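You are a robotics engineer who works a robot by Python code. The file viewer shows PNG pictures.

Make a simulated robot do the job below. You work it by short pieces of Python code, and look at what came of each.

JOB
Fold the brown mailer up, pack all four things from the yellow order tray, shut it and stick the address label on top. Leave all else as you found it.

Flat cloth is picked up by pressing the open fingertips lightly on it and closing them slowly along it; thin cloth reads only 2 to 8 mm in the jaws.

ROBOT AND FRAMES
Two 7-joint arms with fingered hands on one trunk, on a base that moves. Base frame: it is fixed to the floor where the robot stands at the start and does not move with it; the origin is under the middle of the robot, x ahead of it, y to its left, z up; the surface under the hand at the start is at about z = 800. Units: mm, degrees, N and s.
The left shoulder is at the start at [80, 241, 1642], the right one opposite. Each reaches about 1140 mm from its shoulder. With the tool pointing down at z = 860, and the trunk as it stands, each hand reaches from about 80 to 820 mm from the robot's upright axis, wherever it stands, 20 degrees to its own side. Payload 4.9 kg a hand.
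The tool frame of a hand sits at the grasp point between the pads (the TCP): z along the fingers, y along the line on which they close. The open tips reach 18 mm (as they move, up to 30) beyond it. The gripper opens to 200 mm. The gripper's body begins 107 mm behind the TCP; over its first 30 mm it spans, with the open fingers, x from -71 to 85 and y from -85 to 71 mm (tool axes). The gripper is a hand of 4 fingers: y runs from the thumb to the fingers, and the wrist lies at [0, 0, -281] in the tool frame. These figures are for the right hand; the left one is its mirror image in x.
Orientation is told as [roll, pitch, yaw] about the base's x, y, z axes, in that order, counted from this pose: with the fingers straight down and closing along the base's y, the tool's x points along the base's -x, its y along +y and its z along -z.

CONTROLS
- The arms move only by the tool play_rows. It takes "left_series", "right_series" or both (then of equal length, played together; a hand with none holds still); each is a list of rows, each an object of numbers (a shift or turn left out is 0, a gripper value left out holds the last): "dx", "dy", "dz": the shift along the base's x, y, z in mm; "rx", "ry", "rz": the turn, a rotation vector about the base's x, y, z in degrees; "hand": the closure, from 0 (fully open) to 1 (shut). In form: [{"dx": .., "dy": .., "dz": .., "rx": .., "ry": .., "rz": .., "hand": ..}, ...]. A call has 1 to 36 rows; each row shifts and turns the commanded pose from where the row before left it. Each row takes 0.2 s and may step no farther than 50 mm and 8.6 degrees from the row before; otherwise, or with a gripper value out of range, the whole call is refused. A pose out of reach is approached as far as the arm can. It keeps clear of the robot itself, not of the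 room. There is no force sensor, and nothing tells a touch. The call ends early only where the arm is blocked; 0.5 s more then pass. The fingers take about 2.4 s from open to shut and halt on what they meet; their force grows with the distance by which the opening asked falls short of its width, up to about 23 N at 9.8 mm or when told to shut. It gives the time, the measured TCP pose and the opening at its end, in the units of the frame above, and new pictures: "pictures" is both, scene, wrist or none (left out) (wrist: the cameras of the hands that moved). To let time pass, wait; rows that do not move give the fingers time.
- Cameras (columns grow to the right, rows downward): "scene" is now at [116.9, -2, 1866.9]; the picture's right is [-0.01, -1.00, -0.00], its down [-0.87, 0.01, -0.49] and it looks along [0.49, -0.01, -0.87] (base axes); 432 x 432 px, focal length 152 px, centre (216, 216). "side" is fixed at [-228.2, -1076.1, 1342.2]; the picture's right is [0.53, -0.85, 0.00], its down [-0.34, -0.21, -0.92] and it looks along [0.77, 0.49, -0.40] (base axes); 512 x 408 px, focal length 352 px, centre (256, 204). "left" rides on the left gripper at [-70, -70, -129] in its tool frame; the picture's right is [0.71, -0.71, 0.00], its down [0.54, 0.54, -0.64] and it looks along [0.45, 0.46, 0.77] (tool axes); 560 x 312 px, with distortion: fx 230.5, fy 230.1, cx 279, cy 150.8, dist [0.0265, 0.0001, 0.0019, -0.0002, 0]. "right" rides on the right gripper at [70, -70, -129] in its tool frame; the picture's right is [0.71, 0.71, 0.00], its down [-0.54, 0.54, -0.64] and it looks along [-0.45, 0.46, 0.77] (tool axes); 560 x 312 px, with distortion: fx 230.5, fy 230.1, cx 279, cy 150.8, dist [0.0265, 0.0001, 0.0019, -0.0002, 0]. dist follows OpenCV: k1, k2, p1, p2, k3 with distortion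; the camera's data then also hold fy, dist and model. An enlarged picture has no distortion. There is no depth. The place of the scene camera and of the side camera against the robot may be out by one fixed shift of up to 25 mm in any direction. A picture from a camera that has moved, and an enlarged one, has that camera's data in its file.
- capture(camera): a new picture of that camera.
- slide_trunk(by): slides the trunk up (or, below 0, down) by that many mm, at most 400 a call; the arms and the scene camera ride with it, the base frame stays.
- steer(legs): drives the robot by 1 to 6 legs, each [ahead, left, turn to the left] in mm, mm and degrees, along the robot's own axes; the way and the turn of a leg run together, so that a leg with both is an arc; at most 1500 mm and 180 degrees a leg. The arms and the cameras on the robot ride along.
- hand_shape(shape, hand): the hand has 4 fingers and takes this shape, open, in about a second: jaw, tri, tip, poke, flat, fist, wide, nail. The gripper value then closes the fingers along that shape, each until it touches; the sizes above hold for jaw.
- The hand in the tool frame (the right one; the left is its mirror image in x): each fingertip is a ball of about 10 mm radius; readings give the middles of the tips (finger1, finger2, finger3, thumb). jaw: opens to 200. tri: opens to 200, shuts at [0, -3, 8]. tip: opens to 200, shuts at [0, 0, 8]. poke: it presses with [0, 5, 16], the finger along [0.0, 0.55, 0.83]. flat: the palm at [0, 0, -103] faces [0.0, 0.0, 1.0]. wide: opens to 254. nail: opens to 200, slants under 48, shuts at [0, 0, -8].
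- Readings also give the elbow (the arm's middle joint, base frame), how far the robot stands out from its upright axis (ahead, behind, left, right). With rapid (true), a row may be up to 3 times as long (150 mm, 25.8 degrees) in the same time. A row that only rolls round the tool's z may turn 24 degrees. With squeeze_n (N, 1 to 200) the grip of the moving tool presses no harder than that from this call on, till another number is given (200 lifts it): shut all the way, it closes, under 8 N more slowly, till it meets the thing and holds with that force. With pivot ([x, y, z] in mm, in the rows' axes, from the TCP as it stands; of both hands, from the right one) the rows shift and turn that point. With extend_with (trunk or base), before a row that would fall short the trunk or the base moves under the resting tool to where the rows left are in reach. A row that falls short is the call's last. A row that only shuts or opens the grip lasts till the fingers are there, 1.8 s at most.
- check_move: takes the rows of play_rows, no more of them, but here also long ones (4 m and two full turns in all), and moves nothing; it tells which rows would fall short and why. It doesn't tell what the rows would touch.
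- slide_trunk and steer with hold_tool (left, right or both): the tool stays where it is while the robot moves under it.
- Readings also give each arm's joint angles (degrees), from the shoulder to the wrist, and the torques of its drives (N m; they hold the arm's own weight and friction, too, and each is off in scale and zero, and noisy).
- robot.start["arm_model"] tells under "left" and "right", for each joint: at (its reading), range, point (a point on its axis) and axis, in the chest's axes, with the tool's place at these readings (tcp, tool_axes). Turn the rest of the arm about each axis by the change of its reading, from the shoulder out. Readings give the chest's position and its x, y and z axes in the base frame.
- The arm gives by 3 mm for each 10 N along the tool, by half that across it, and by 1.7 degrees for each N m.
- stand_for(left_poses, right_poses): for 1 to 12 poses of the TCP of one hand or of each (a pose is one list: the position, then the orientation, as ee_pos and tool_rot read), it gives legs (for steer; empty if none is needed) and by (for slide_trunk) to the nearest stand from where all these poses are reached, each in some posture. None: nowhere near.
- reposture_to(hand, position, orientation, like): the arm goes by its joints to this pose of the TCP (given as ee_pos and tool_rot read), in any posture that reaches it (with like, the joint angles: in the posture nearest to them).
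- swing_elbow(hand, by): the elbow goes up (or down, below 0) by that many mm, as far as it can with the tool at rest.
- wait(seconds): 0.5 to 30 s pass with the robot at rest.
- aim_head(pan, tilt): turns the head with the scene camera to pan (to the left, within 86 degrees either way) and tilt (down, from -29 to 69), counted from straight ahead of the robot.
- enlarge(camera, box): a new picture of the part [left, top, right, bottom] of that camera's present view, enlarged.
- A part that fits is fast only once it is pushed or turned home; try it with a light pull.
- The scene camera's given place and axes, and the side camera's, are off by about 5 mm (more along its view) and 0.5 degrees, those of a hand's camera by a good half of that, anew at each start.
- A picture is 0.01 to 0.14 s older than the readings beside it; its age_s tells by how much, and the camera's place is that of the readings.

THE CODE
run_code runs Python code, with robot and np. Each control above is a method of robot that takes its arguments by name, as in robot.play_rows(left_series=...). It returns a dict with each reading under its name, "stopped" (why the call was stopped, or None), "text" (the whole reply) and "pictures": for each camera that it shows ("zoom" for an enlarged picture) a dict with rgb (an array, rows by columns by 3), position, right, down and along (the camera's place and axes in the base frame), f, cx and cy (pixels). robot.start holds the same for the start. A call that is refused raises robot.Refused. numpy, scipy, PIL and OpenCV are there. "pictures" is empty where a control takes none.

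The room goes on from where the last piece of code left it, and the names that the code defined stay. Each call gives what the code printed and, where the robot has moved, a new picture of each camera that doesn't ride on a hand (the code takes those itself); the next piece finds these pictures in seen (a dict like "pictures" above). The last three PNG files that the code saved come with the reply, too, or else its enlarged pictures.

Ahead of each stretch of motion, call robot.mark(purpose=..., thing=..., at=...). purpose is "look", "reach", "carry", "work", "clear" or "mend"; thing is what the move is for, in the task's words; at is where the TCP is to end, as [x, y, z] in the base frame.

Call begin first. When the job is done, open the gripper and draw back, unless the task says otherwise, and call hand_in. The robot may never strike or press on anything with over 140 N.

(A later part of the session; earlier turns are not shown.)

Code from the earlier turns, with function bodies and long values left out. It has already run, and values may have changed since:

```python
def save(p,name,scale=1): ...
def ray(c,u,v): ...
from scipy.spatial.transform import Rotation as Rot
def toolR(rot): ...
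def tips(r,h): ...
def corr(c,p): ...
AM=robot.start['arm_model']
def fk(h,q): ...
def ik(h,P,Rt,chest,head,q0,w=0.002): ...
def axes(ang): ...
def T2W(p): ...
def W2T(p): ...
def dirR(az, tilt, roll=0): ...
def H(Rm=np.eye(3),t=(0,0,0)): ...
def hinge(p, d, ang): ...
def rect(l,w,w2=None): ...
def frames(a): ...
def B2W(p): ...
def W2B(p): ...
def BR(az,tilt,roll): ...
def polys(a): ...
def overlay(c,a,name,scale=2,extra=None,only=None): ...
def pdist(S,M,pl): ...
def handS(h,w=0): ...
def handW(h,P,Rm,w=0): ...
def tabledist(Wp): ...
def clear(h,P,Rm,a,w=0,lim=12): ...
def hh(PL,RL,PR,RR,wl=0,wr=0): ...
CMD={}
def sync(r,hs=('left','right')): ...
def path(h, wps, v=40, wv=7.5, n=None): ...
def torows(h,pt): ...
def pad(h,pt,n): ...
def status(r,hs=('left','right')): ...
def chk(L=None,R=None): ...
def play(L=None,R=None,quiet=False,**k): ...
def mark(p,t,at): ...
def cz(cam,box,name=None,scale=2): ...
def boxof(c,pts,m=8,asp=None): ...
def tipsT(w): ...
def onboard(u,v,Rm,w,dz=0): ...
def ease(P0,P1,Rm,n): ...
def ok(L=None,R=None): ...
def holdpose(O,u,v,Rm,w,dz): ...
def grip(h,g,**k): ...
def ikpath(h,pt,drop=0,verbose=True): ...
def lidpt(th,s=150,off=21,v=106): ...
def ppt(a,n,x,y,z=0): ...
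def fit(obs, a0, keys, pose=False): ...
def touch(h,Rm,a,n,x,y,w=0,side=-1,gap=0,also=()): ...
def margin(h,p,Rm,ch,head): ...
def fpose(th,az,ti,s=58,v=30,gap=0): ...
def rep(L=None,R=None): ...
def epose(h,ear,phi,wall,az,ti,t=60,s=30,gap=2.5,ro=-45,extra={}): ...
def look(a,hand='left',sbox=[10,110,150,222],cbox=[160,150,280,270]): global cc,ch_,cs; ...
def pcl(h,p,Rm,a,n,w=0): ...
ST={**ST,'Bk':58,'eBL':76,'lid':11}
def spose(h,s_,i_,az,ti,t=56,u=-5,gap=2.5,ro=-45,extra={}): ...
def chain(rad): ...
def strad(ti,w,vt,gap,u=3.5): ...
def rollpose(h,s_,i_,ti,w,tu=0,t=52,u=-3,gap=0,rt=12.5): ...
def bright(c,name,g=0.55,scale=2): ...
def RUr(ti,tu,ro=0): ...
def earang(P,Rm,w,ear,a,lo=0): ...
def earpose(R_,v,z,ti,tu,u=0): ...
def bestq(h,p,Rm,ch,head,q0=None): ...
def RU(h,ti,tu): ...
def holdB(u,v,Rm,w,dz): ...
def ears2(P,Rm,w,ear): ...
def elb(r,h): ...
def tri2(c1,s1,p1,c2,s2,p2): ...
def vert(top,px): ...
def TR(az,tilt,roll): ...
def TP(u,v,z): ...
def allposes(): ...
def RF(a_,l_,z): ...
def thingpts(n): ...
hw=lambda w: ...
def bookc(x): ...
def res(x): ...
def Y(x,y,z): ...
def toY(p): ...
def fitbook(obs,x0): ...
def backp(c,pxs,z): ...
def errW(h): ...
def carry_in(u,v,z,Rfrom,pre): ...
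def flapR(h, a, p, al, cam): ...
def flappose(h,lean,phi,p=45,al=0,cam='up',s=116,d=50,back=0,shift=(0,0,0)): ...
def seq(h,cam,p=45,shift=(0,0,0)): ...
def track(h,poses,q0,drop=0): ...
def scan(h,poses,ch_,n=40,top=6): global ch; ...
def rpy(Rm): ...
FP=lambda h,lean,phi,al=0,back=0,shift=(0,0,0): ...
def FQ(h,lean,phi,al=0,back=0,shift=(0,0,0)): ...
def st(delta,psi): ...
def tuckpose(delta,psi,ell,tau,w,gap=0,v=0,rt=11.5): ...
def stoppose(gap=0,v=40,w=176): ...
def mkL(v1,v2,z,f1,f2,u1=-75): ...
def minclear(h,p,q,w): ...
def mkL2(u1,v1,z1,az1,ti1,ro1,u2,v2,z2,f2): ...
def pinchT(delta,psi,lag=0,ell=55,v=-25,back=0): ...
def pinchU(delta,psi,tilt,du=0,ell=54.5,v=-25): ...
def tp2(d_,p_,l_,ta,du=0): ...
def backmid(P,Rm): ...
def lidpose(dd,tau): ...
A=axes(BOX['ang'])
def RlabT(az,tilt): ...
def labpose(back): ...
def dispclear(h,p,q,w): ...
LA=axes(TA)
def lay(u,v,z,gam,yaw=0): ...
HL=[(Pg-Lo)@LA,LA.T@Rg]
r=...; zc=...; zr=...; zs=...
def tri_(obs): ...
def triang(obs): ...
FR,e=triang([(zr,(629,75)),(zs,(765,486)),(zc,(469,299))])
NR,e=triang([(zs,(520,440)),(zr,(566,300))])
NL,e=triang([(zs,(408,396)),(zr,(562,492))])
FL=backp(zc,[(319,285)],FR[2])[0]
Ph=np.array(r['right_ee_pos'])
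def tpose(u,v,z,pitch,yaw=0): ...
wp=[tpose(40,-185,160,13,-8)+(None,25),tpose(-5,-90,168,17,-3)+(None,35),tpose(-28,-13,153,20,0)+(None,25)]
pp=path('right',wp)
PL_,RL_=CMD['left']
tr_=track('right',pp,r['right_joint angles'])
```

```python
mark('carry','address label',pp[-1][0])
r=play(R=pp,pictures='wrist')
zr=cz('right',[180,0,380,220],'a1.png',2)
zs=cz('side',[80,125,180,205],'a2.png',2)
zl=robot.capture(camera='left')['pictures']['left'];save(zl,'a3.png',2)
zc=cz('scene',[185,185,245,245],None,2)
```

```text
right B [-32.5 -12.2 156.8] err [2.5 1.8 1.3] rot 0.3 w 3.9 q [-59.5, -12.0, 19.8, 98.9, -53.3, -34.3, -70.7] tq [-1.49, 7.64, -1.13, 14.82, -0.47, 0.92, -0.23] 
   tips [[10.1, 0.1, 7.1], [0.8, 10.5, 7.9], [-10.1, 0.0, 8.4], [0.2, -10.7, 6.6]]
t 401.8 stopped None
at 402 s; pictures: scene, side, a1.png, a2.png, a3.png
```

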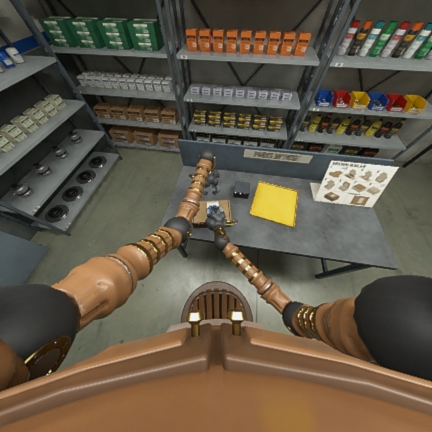

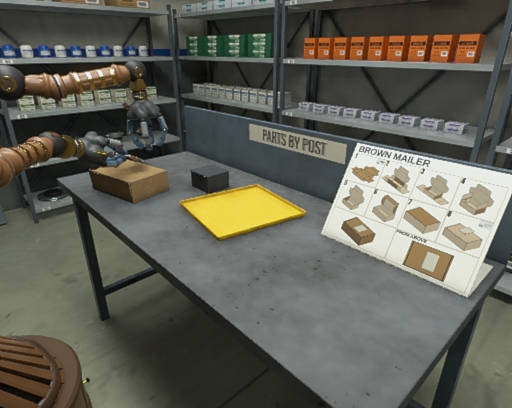

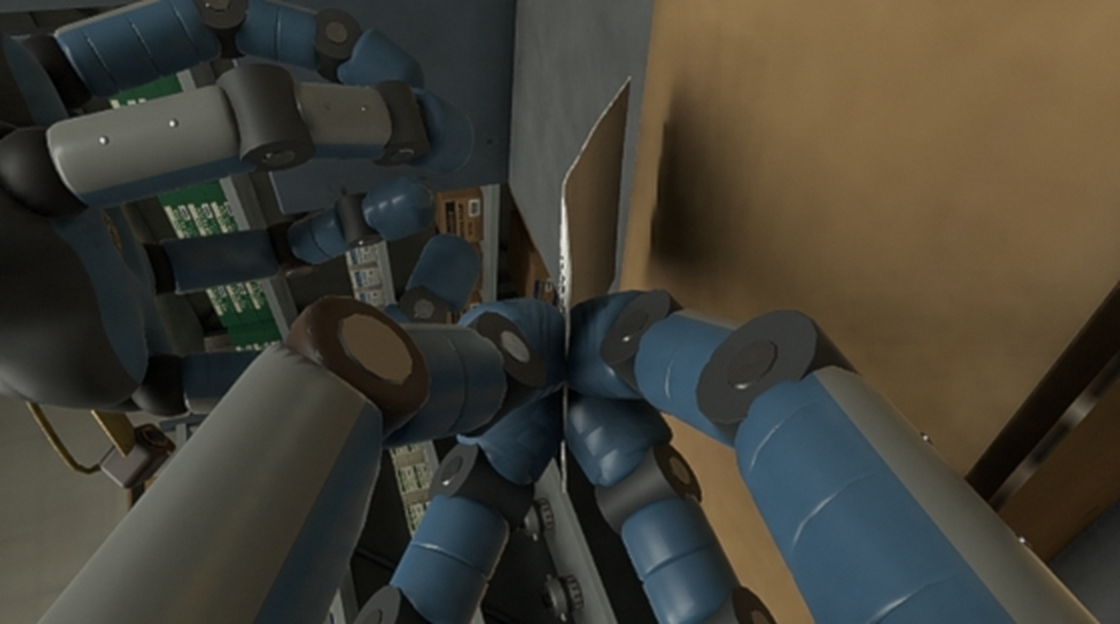

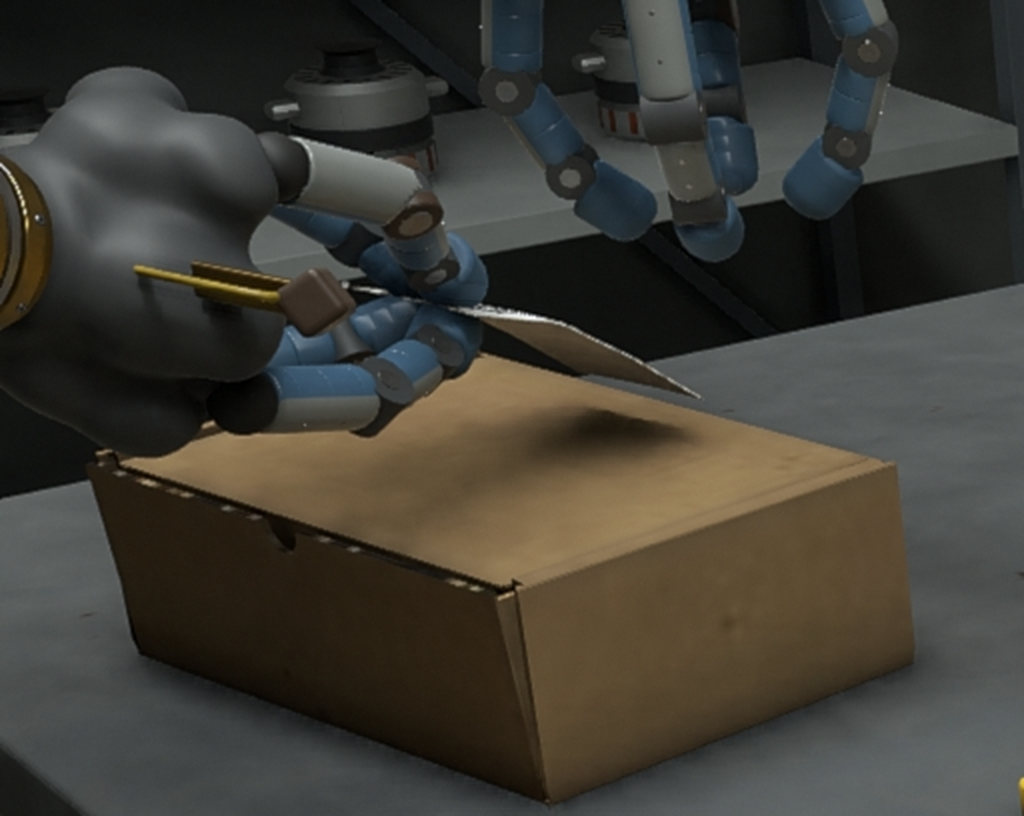

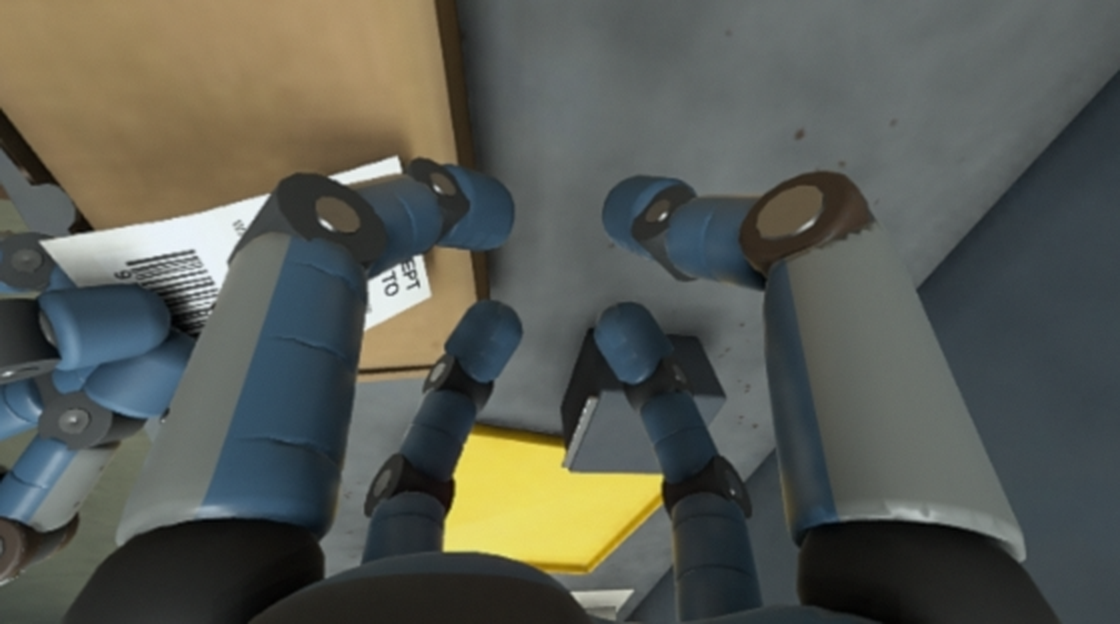

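```python
FR,e=triang([(zr,(629,77)),(zs,(701,398)),(zl,(432,295))]);print('FR',W2B(FR).round(1),e)
FL,e=triang([(zr,(615,287)),(zs,(581,374)),(zl,(398,155))]);print('FL',W2B(FL).round(1),e)
NL,e=triang([(zr,(565,492)),(zl,(39,240))]);print('NL',W2B(NL).round(1),e)
print('tips',W2B(tips(r,'right').mean(0)))
# lid corners seen from side
print(W2B(backp(zs,[(895,463),(517,591),(484,354)],802+82)).round(1))
RL0=BR(0,0,135)
for RLx in (BR(0,0,135),BR(0,2,135)):
    pl=path('left',[(B2W((75,-10,150)),RLx,1-24/200,20),(B2W((40,-12,118)),RLx,None,15),(B2W((38,-12,100)),RLx,None,6)])
    print(ok(L=pl))
    tl=track('left',pl,r['left_joint angles'])
    pr,qr=tpose(-38,-13,120,31)
    for (p,q,g),t_ in zip(pl,tl): print(W2B(p).round(0),round(hh(p,q,pr,qr,24,0)),t_[0].round(0),round(t_[3]))
```

```text
FR [ 62.4 -51.6 100.1] [np.float64(2.4), np.float64(0.6), np.float64(2.8)]
FL [60.5 24.1 97.4] [np.float64(5.0), np.float64(2.1), np.float64(3.3)]
NL [-36.9  20.7 154.8] [np.float64(0.3), np.float64(0.3)]
tips [-25.55797499 -11.38463402 154.08080783]
[[  86.1 -134.1   82. ]
 [ -89.  -134.4   82. ]
 [  85.   120.9   82. ]]
True
[105.  -2. 164.] 89 [ -19.   38.    2.   60.   -2.  -94. -116.] 21
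[ 87.  -8. 156.] 73 [ -20.   37.    2.   60.   -2.  -96. -115.] 19
[ 72. -10. 148.] 58 [ -20.   36.    2.   61.   -1.  -97. -115.] 18
[ 58. -11. 138.] 41 [ -21.   34.    2.   63.   -1.  -97. -114.] 18
[ 46. -12. 127.] 26 [ -21.   32.    2.   64.   -1.  -97. -114.] 18
[ 40. -12. 118.] 19 [ -21.   31.    2.   65.   -1.  -96. -114.] 19
[ 39. -12. 111.] 18 [ -21.   31.    2.   64.   -1.  -95. -114.] 20
[ 38. -12. 105.] 16 [ -21.   31.    2.   63.   -1.  -94. -114.] 21
[ 38. -12. 100.] 16 [ -21.   31.    2.   63.   -1.  -94. -114.] 21
True
[105.  -2. 164.] 88 [ -19.   37.    2.   61.   -2.  -94. -116.] 21
[ 87.  -8. 156.] 71 [ -20.   36.    2.   62.   -2.  -95. -115.] 20
[ 72. -10. 148.] 56 [ -20.   34.    2.   63.   -2.  -96. -115.] 19
[ 58. -11. 138.] 39 [ -21.   32.    2.   65.   -2.  -96. -114.] 19
[ 46. -12. 127.] 25 [ -21.   30.    2.   67.   -2.  -96. -114.] 19
[ 40. -12. 118.] 18 [ -22.   30.    2.   67.   -2.  -95. -113.] 20
[ 39. -12. 111.] 16 [ -22.   30.    2.   66.   -2.  -94. -113.] 21
[ 38. -12. 105.] 15 [ -22.   29.    2.   65.   -2.  -93. -113.] 22
[ 38. -12. 100.] 15 [ -22.   29.    2.   65.   -2.  -93. -113.] 22
at 402 s; pictures: scene, side
```

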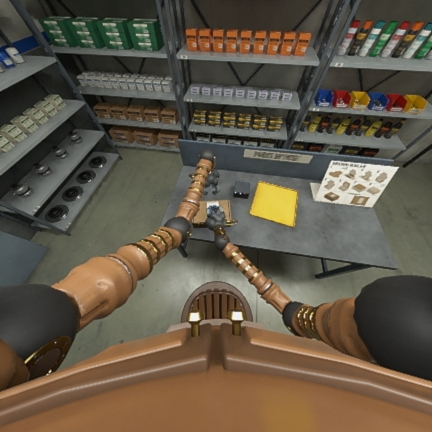

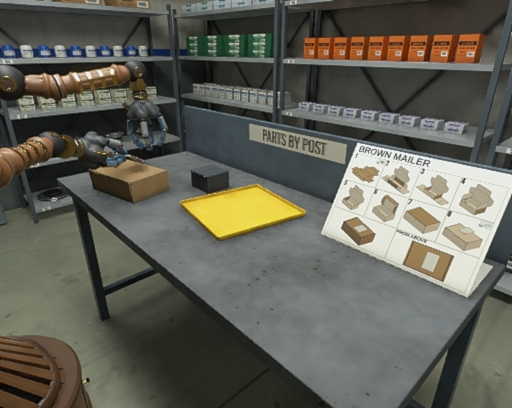

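```python
RL0=BR(0,0,135)
pr=path('right',[tpose(-28.5,-13,138,20.5)+(None,7),tpose(-33.5,-13,127,26)+(None,6),tpose(-37.5,-13,119,31)+(None,6)])
pl=path('left',[(B2W((80,-8,155)),BR(0,3,135),1-16/200,14),(B2W((46,-11,128)),RL0,None,12)],n=len(pr))
print(len(pr),[round(hh(a[0],a[1],b[0],b[1],30,0)) for a,b in zip(pl,pr)])
if ok(L=pl,R=pr):
    mark('carry','address label',pr[-1][0])
    r=play(L=pl,R=pr,pictures='wrist')
    zr=cz('right',[180,0,380,220],'a1.png',2)
    zs=cz('side',[80,125,180,205],'a2.png',2)
    zl=r['pictures']['left'];save(zl,'a3.png',2)
    print(W2B(tips(r,'left')).round(1),W2B(tips(r,'right').mean(0)))
```

```text
6 [76, 65, 54, 45, 35, 26]
left B [ 46.4 -12.5 127.2] err [ 0.4 -1.5 -0.8] rot 0.3 w 16.2 q [-20.4, 30.5, 1.3, 67.6, -0.7, -97.6, -114.0] tq [1.86, 21.1, 0.67, 10.09, 0.0, 0.32, 0.34] 
   tips [[-16.4, -0.6, 7.3], [-0.1, 16.6, 7.2], [15.7, 0.7, 7.0], [0.0, -17.5, 6.5]]
right B [-42.7 -13.2 124.8] err [1.2 0.8 2. ] rot 0.2 w 3.9 q [-60.7, -11.0, 22.6, 100.2, -33.8, -40.6, -86.3] tq [-1.7, 8.27, -0.9, 14.72, -0.51, 1.14, -0.18] 
   tips [[10.1, 0.1, 7.1], [0.8, 10.5, 7.9], [-10.1, 0.0, 8.4], [0.6, -9.7, 6.8]]
t 403.4 stopped None
[[ 35.3  -0.5 119.8]
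 [ 34.6 -24.2 120. ]
 [ 57.1 -24.1 120.3]
 [ 58.8  -0.1 120.7]] [-36.47467583 -12.26572551 120.56283127]
at 403 s; pictures: scene, side, a1.png, a2.png, a3.png
```

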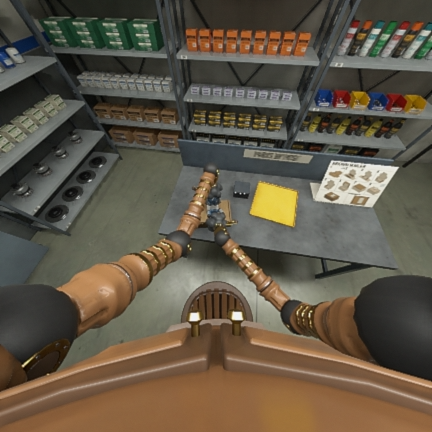

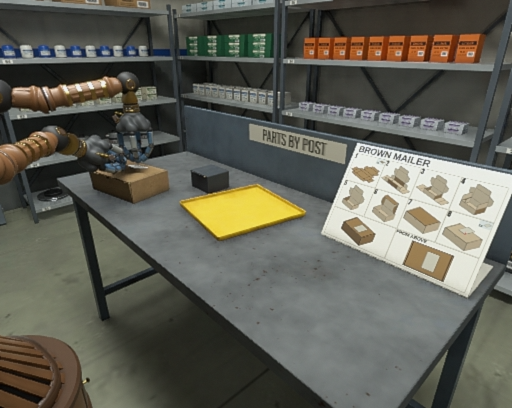

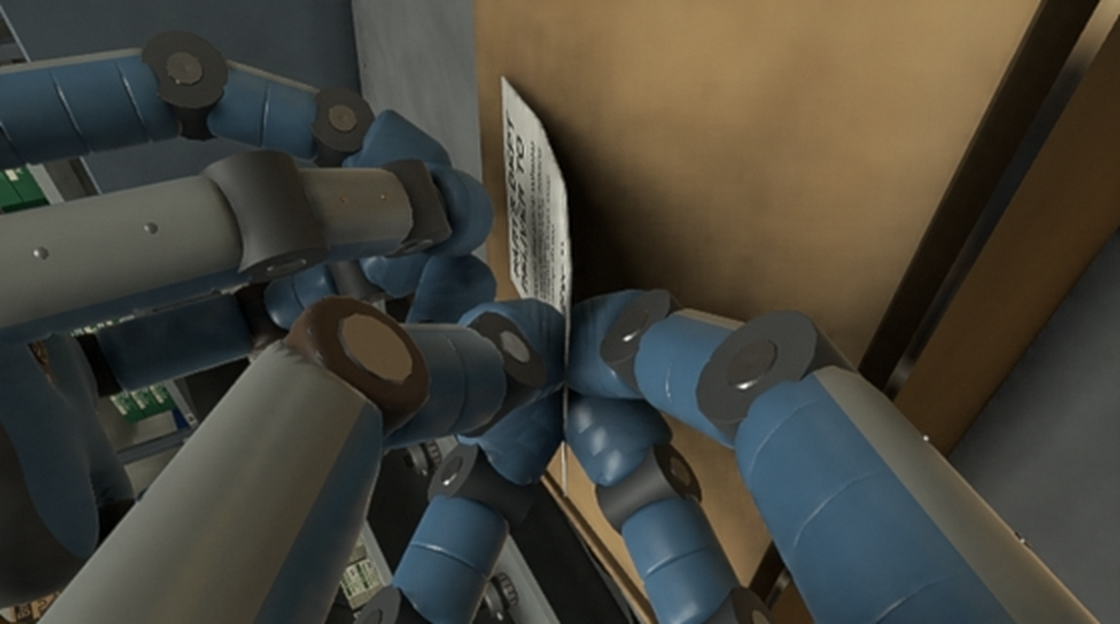

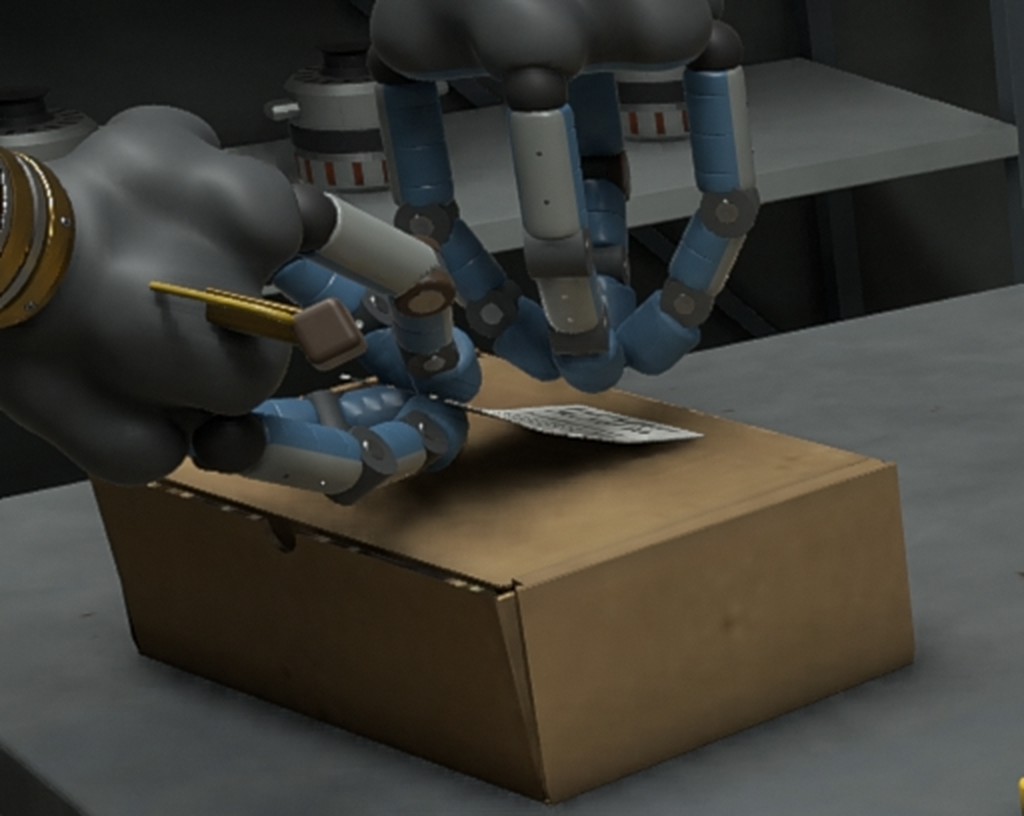

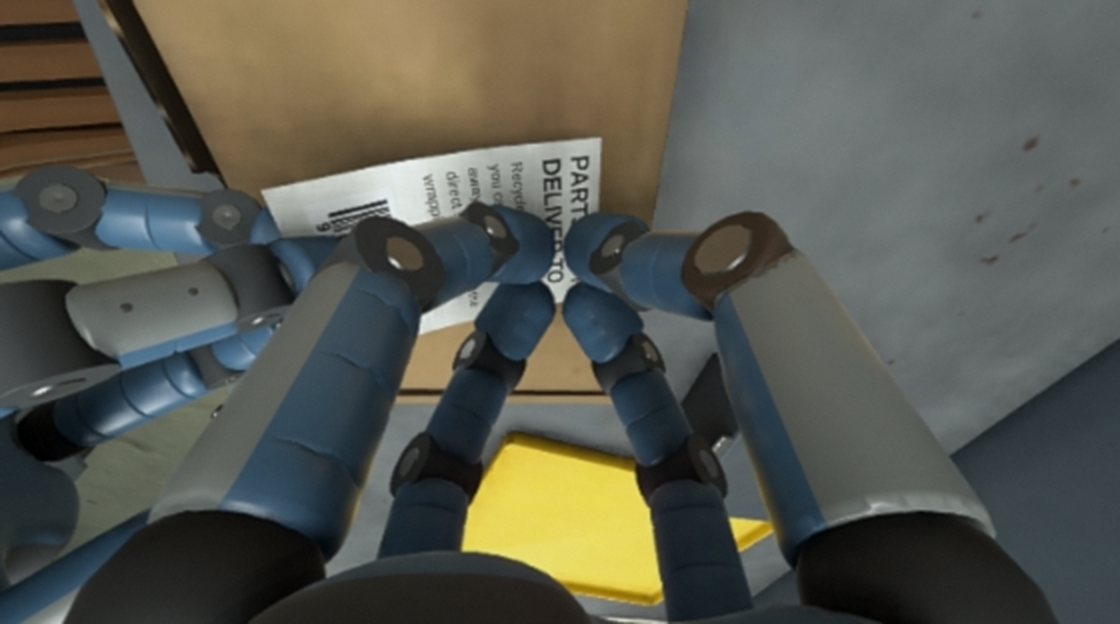

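```python
print(W2B(backp(zl,[(601,138)],802+83.5)).round(1),W2B(backp(zr,[(502,77),(512,278)],802+83.5)).round(1))
tq0=np.array(r['left_joint torques'])
pl=path('left',[(B2W((43,-12,109)),RL0,None,10),(B2W((42.5,-12,100)),RL0,None,4.5)])
pl=pad('left',pl,len(pl)+1)
pr=path('right',[tpose(-36.5,-13,118,31)],n=len(pl)-1)
print(hh(pl[-1][0],RL0,pr[-1][0],pr[-1][1],16,24))
if ok(L=pl,R=pr):
    mark('work','address label',pl[-1][0])
    r=play(L=pl,R=pr,pictures='wrist')
    zr=cz('right',[180,0,380,220],'a1.png',2)
    zs=cz('side',[80,125,180,205],'a2.png',2)
    zl=r['pictures']['left'];save(zl,'a3.png',2)
    print(W2B(tips(r,'left')).round(1),W2B(tips(r,'right').mean(0)))
```

```text
[[62.1 21.4 83.5]] [[ 61.1 -48.8  83.5]
 [ 57.6  25.3  83.5]]
13.202528696933697
left B [ 43.7 -12.7 102.4] err [ 1.2 -0.7  2.4] rot 0.4 w 15.6 q [-20.4, 30.3, 1.0, 64.5, -0.7, -94.4, -113.7] tq [0.92, 17.07, -0.13, 8.34, 0.3, 0.13, 0.31] 
   tips [[-17.7, 0.6, 8.0], [0.1, 18.2, 7.7], [18.0, -0.1, 8.0], [-0.3, -17.2, 7.6]]
right B [-41.8 -15.  122.4] err [ 1.1 -1.   0.6] rot 0.3 w 4.4 q [-60.6, -11.0, 22.6, 99.9, -34.0, -40.3, -86.2] tq [-1.55, 8.33, -1.69, 14.34, -0.41, 1.3, -0.19] 
   tips [[10.1, 0.1, 7.1], [0.2, 10.0, 6.6], [-9.9, -0.3, 7.4], [0.6, -9.7, 6.8]]
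t 405.4 stopped None
[[ 30.8  -0.6  94.3]
 [ 31.  -25.7  94.6]
 [ 56.6 -25.4  94.5]
 [ 55.7  -0.3  94.9]] [-35.9487797  -14.26948707 118.632293  ]
at 405 s; pictures: scene, side, a1.png, a2.png, a3.png
```

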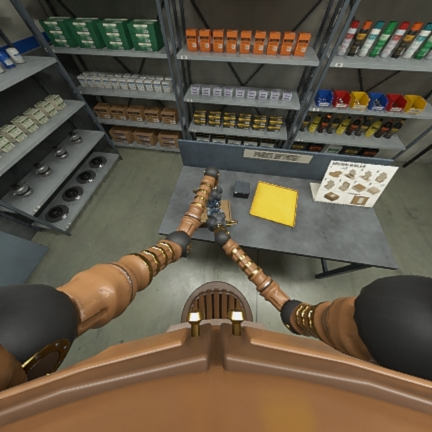

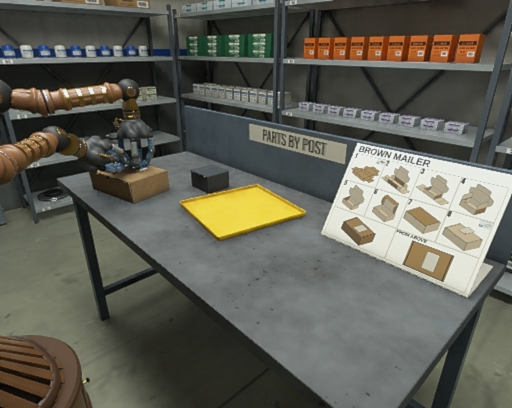

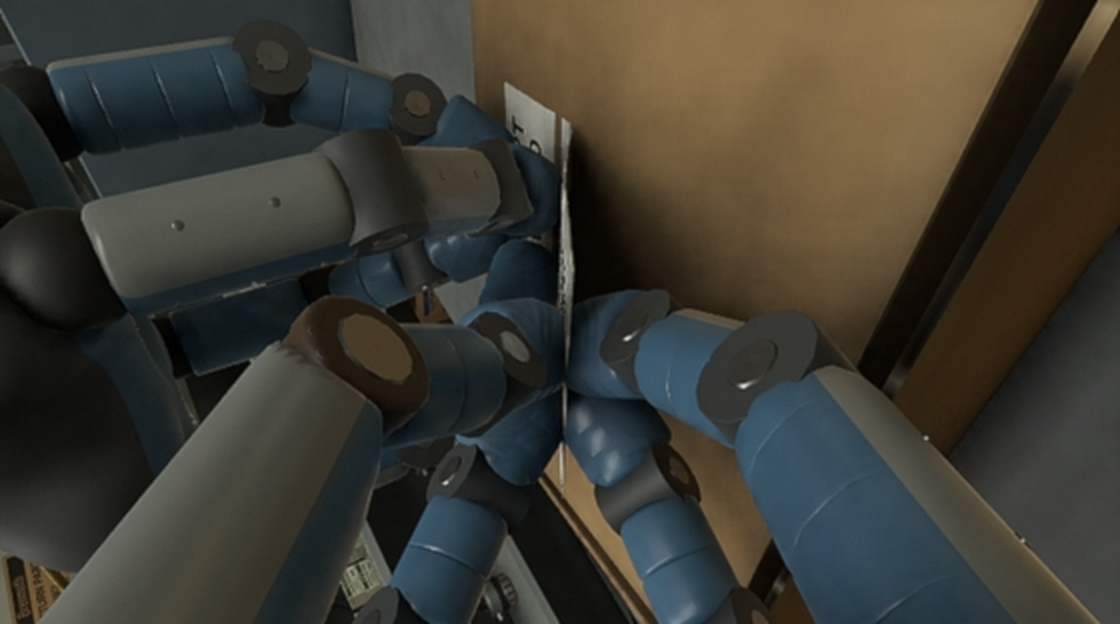

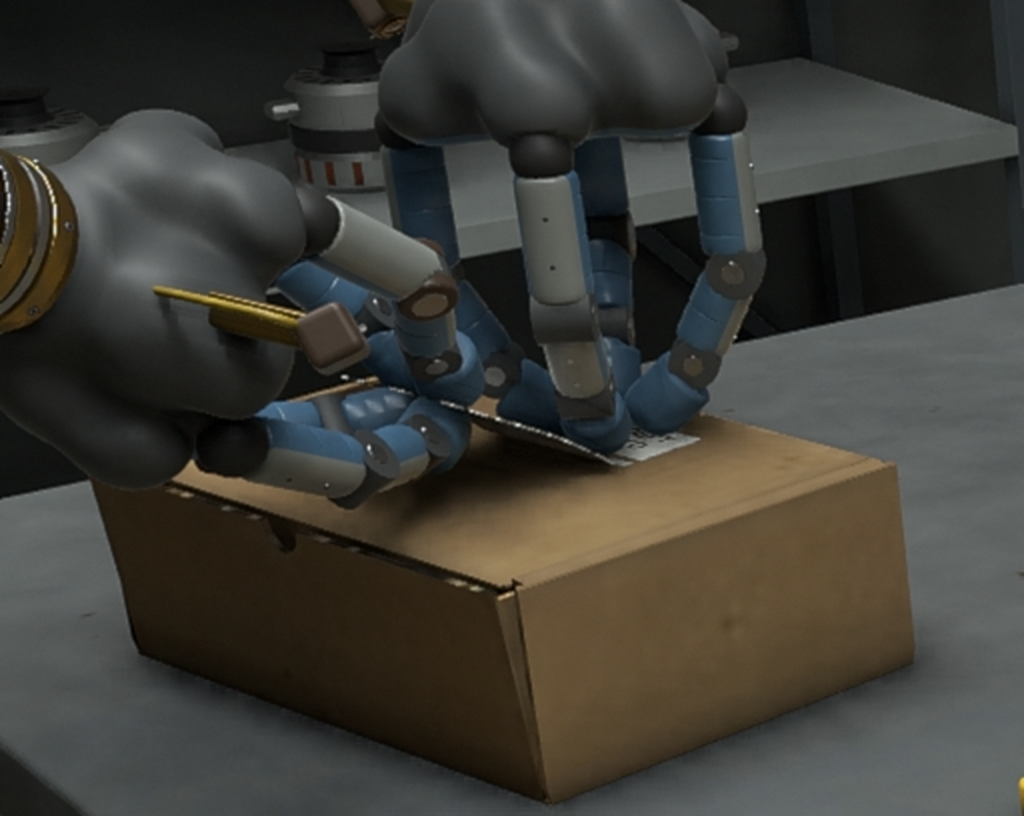

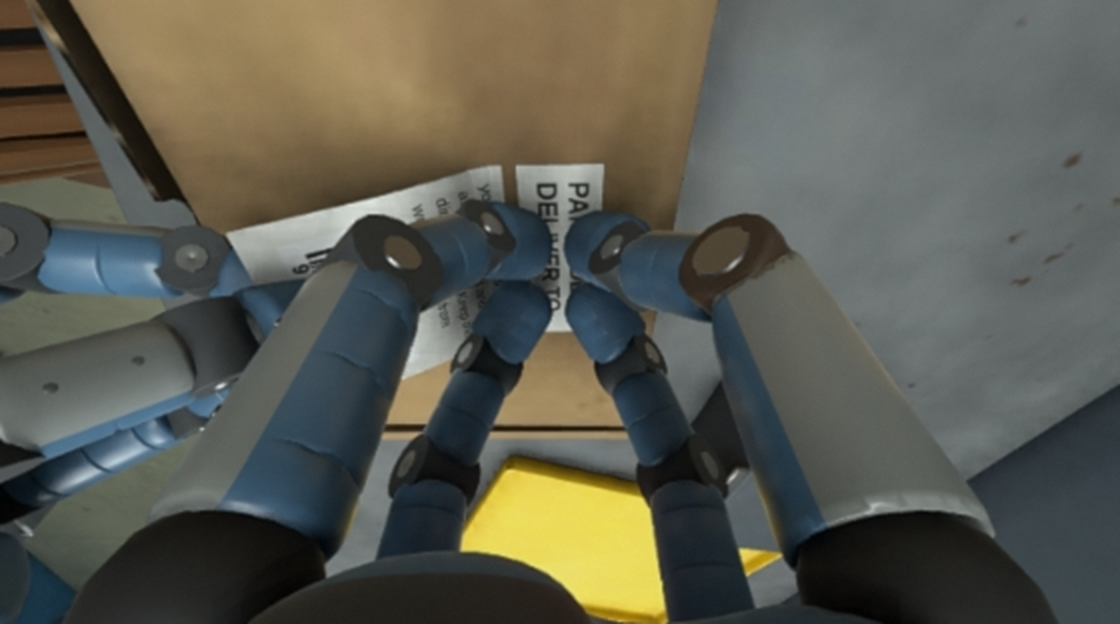

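```python
p0,q0=CMD['right']
rows=[(p0,q0,hw(16)),(p0-2*q0[:,2],q0,hw(22))]
sv=CMD['right'];CMD['right']=[rows[-1][0],q0]
pr=rows+path('right',[(p0-28*q0[:,2],q0,hw(22),10),tpose(-120,-25,172,31)+(hw(60),25),tpose(-190,-50,205,31)+(hw(90),30)])
CMD['right']=sv
tr_=track('right',pr,r['right_joint angles'])
w=4
for (p,q,g),t_ in zip(pr,tr_):
    if g is not None: w=(1-g)*254
    print(W2B(p).round(0),round(w),clear('right',p,q,ST,w,15),round(hh(*CMD['left'],p,q,16,w)),t_[0].round(0),round(t_[3]))
print(ok(R=pr))
```

```text
[-43. -14. 122.] 16 F/fing:9 lid/tip:15 lid/fing:14 tuck/fing:14 16 [-60. -11.  23.  99. -33. -39. -86.] 47
[-45. -14. 123.] 22 F/fing:9 lid/tip:14 lid/fing:13 tuck/fing:13 15 [-60. -11.  23. 100. -33. -40. -86.] 47
[-49. -15. 125.] 22 F/fing:12 18 [-60. -12.  23. 101. -34. -40. -86.] 46
[-58. -16. 131.] 22  25 [-61. -13.  22. 102. -34. -41. -85.] 45
[-68. -18. 137.] 60  21 [-61. -14.  21. 104. -34. -42. -84.] 43
[-84. -20. 148.] 60  37 [-61. -16.  19. 107. -34. -44. -84.] 40
[-104.  -23.  162.] 60  57 [-61. -19.  18. 111. -35. -47. -82.] 36
[-126.  -26.  176.] 60  72 [-61. -21.  16. 115. -36. -49. -81.] 32
[-148.  -32.  187.] 90  87 [-61. -24.  14. 119. -37. -51. -80.] 28
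[-171.  -40.  198.] 90  111 [-60. -27.  12. 122. -38. -53. -79.] 25
[-196.  -51.  209.] 90  137 [-60. -30.   9. 126. -40. -54. -77.] 21
True
at 405 s; pictures: scene, side
```

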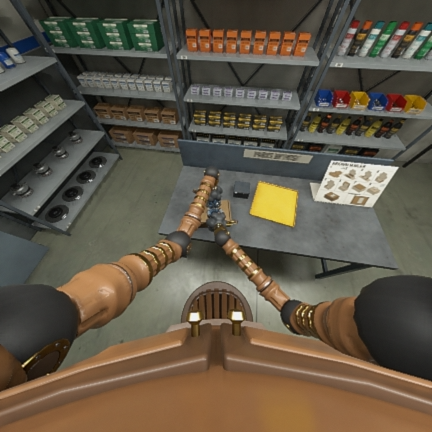

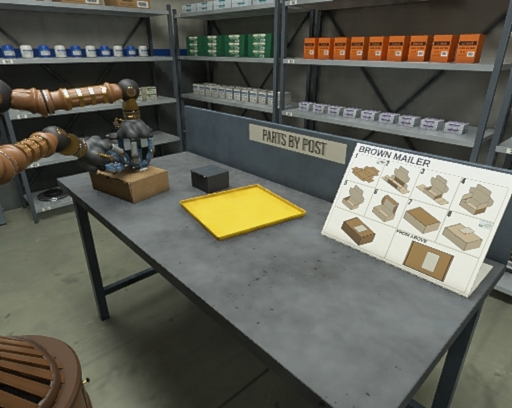

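```python
pr[4]=(pr[4][0],pr[4][1],hw(30))
mark('clear','address label',pr[-1][0])
r=play(R=pr,pictures='wrist')
zr=r['pictures']['right'];save(zr,'a1.png',2)
zs=cz('side',[80,125,180,205],'a2.png',2)
zl=robot.capture(camera='left')['pictures']['left'];save(zl,'a3.png',2)
```

```text
right B [-194.9  -49.6  209.1] err [1.5 1.4 0.3] rot 0.4 w 89.8 q [-62.9, -30.1, 10.4, 126.0, -40.6, -56.0, -76.1] tq [-0.53, -1.08, -0.91, 13.75, -0.99, 0.94, -0.17] 
   tips [[54.4, -0.5, 7.9], [0.0, 53.7, 7.8], [-55.6, -0.4, 8.6], [0.3, -55.0, 8.3]]
t 409.0 stopped None
at 409 s; pictures: scene, side, a1.png, a2.png, a3.png
```

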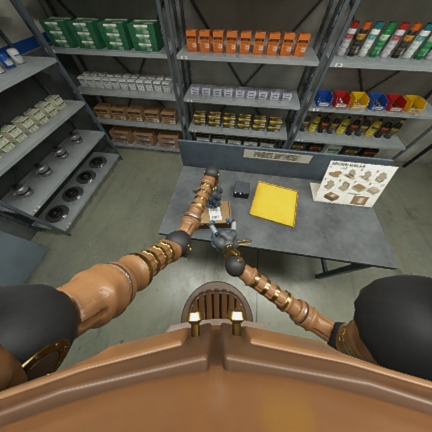

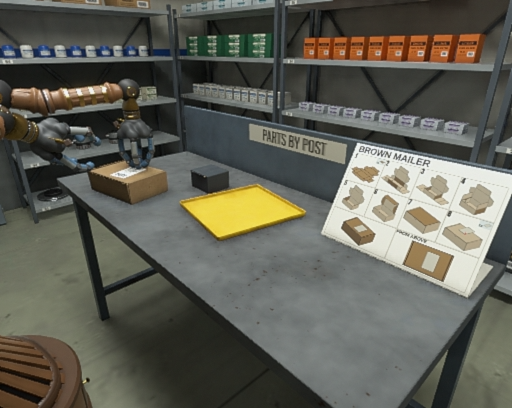

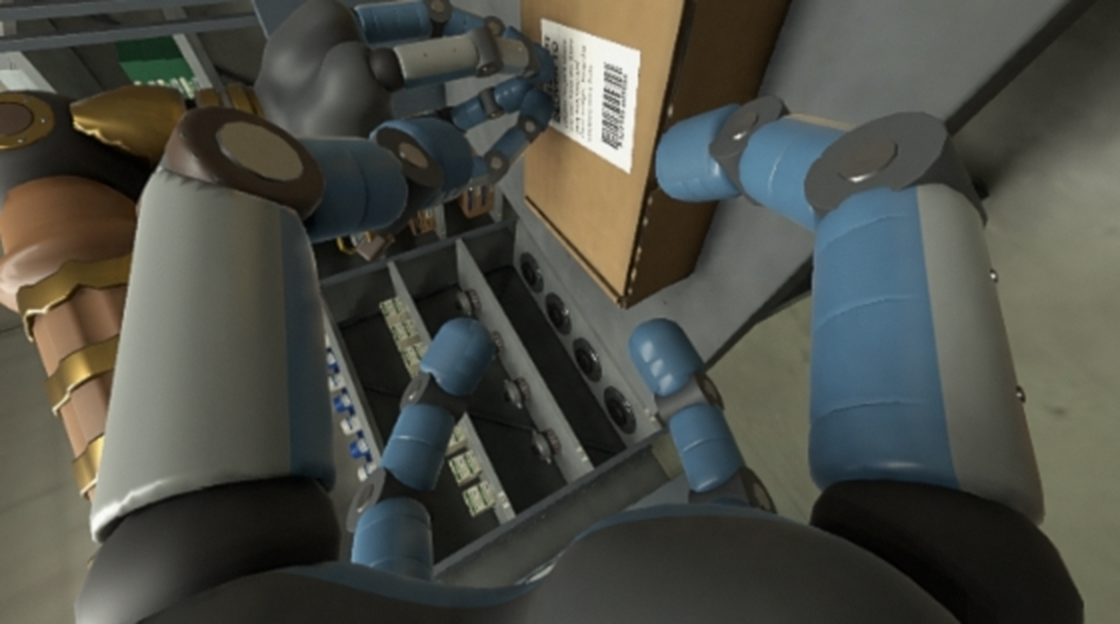

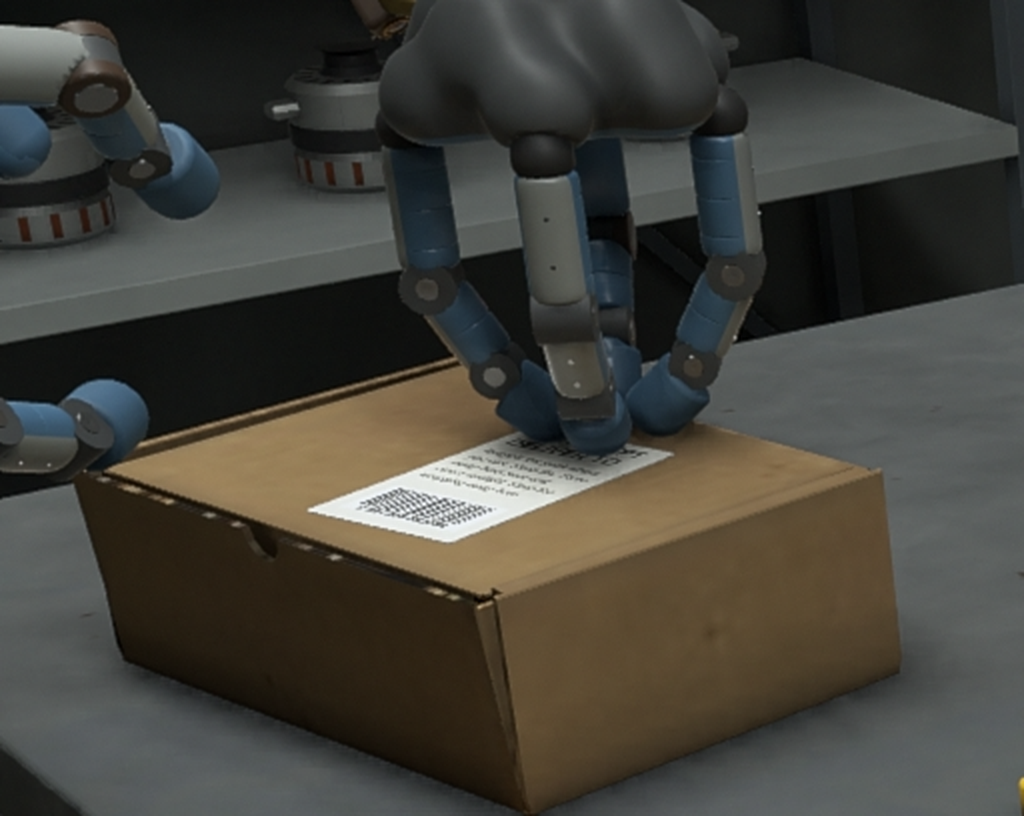

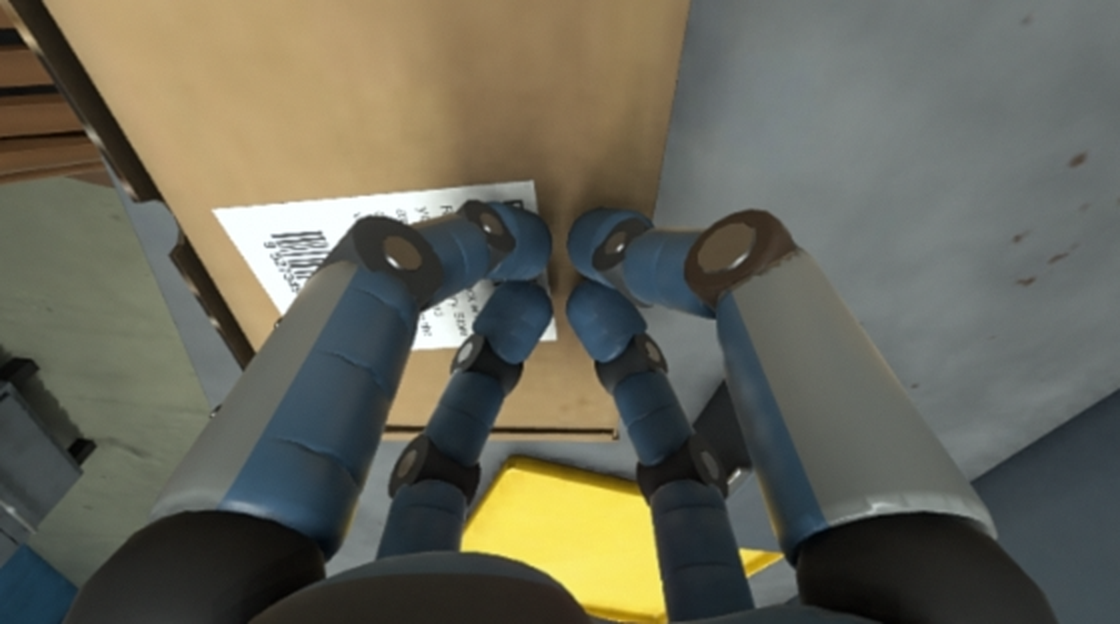

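```python
rr=robot.capture(camera='left');print(rr.get('left_joint torques'),rr.get('left_ee_pos'), r['left_joint torques'], W2B(np.array(r['left_ee_pos'])))
print('label side',W2B(backp(zs,[(308,510),(449,543),(674,453)],802+82.3)).round(1))
print('label left',W2B(backp(zl,[(213,209),(533,181),(556,340)],802+82.8)).round(1))
print('label right',W2B(backp(zr,[(640,51),(631,173),(541,19)],802+82)).round(1))
print('lid side',W2B(backp(zs,[(880,469),(498,598),(104,470)],802+82)).round(1))
print('base side',W2B(backp(zs,[(900,668),(528,812),(124,658)],800)).round(1))
print('base side before',W2B(backp(zs,[(914,660),(549,802),(141,652)],800)).round(1))
zc=cz('scene',[185,185,245,245],'a1.png',2)
zr2=cz('right',[240,0,400,160],'a2.png',2)
```

```text
None None [1.62, 18.25, 0.77, 8.85, -0.36, 0.71, 0.31] [ 43.4194784  -14.65818788 103.7       ]
label side [[-80.1   1.9  82.3]
 [-72.3 -72.6  82.3]
 [ 43.7 -54.8  82.3]]
label left [[-79.2   2.4  82.8]
 [ 34.5  13.6  82.8]
 [ 42.2 -63.2  82.8]]
label right [[-73.1 -67.8  82. ]
 [-82.7   5.9  82. ]
 [ 41.  -53.8  82. ]]
lid side [[  77.7 -135.    82. ]
 [ -97.3 -134.9   82. ]
 [ -97.2  108.7   82. ]]
base side [[  79.1 -132.6   -2. ]
 [ -95.6 -130.6   -2. ]
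 [ -93.3  128.8   -2. ]]
base side before [[  88.3 -130.5   -2. ]
 [ -85.5 -129.3   -2. ]
 [ -85.6  129.3   -2. ]]
at 409 s; pictures: a1.png, a2.png
```

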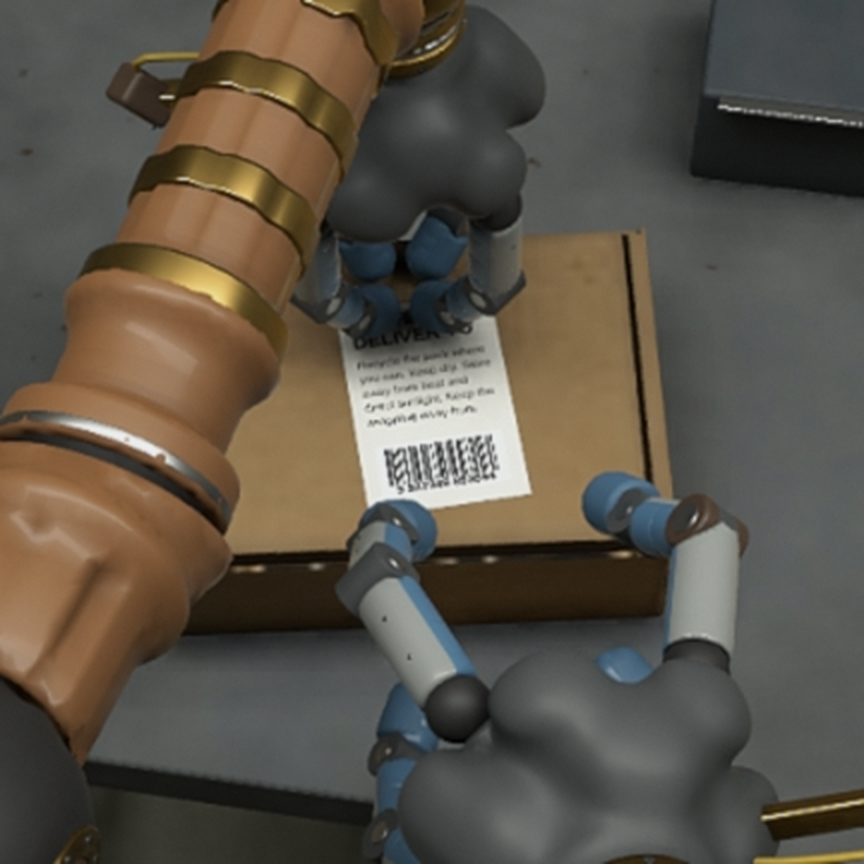

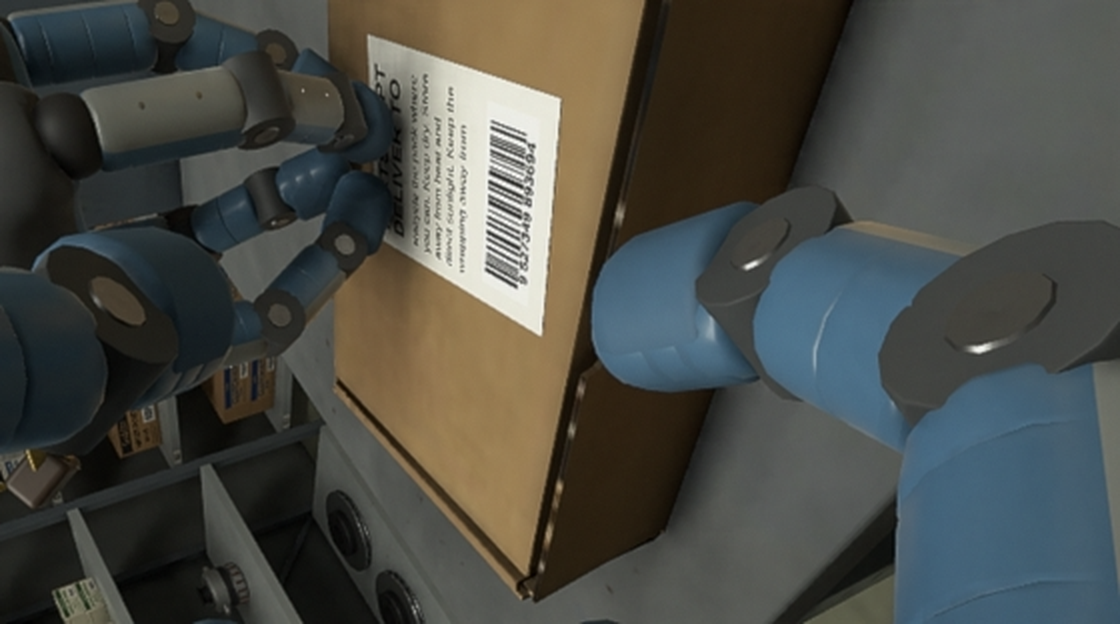

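```python
LC=np.array([-19.,-29.]);ly=np.radians(5.7);lu=np.array([np.cos(ly),np.sin(ly)])
RLp=BR(5.7,0.7,135)
def dabP(s,z): return B2W((*(LC+s*lu),z))
g60=1-60/200
p0=CMD['left'][0]
pl=[(p0+[0,0,7],RL0,None),(B2W((40,-13,114)),RL0,g60)]
sv=CMD['left'];CMD['left']=[pl[-1][0],RL0]
pl+=path('left',[(B2W((22,-20,119)),BR(3,0.4,135),g60,14),(dabP(21.4,112),RLp,g60,11),(dabP(21.4,104),RLp,None,6),(dabP(21.4,96.5),RLp,None,4)])
CMD['left']=sv
pl=pad('left',pl,len(pl)+1)
print([W2B(p[0]).round(0).tolist() for p in pl])
print(hh(dabP(-21.4,96),RLp,*CMD['right'],60,90))
if ok(L=pl):
    mark('work','address label',pl[-1][0])
    r=play(L=pl,pictures='wrist')
    zs=cz('side',[80,125,180,205],'a2.png',2)
    zl=r['pictures']['left'];save(zl,'a3.png',2)
    zr2=cz('right',[240,0,400,160],'a1.png',2)
    print(W2B(tips(r,'left')).round(1))
```

```text
[[42.0, -12.0, 107.0], [40.0, -13.0, 114.0], [28.0, -18.0, 118.0], [16.0, -22.0, 118.0], [5.0, -26.0, 115.0], [2.0, -27.0, 110.0], [2.0, -27.0, 104.0], [2.0, -27.0, 100.0], [2.0, -27.0, 96.0], [2.0, -27.0, 96.0]]
54.357502708514986
left B [  3.9 -28.  101.6] err [ 1.6 -1.1  5.1] rot 0.4 w 60.5 q [-23.8, 25.2, 2.3, 72.3, -1.2, -96.4, -111.4] tq [1.55, 14.8, 0.16, 7.49, -0.18, 0.75, 0.36] 
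   tips [[-40.0, 0.4, 8.5], [0.2, 39.9, 7.9], [38.6, 0.2, 8.2], [-0.5, -38.7, 7.9]]
t 411.5 stopped None
[[-24.6  -0.1  92.5]
 [-24.  -56.5  93.3]
 [ 31.2 -55.4  93.9]
 [ 30.9  -0.2  94.1]]
at 411 s; pictures: scene, side, a2.png, a3.png, a1.png
```

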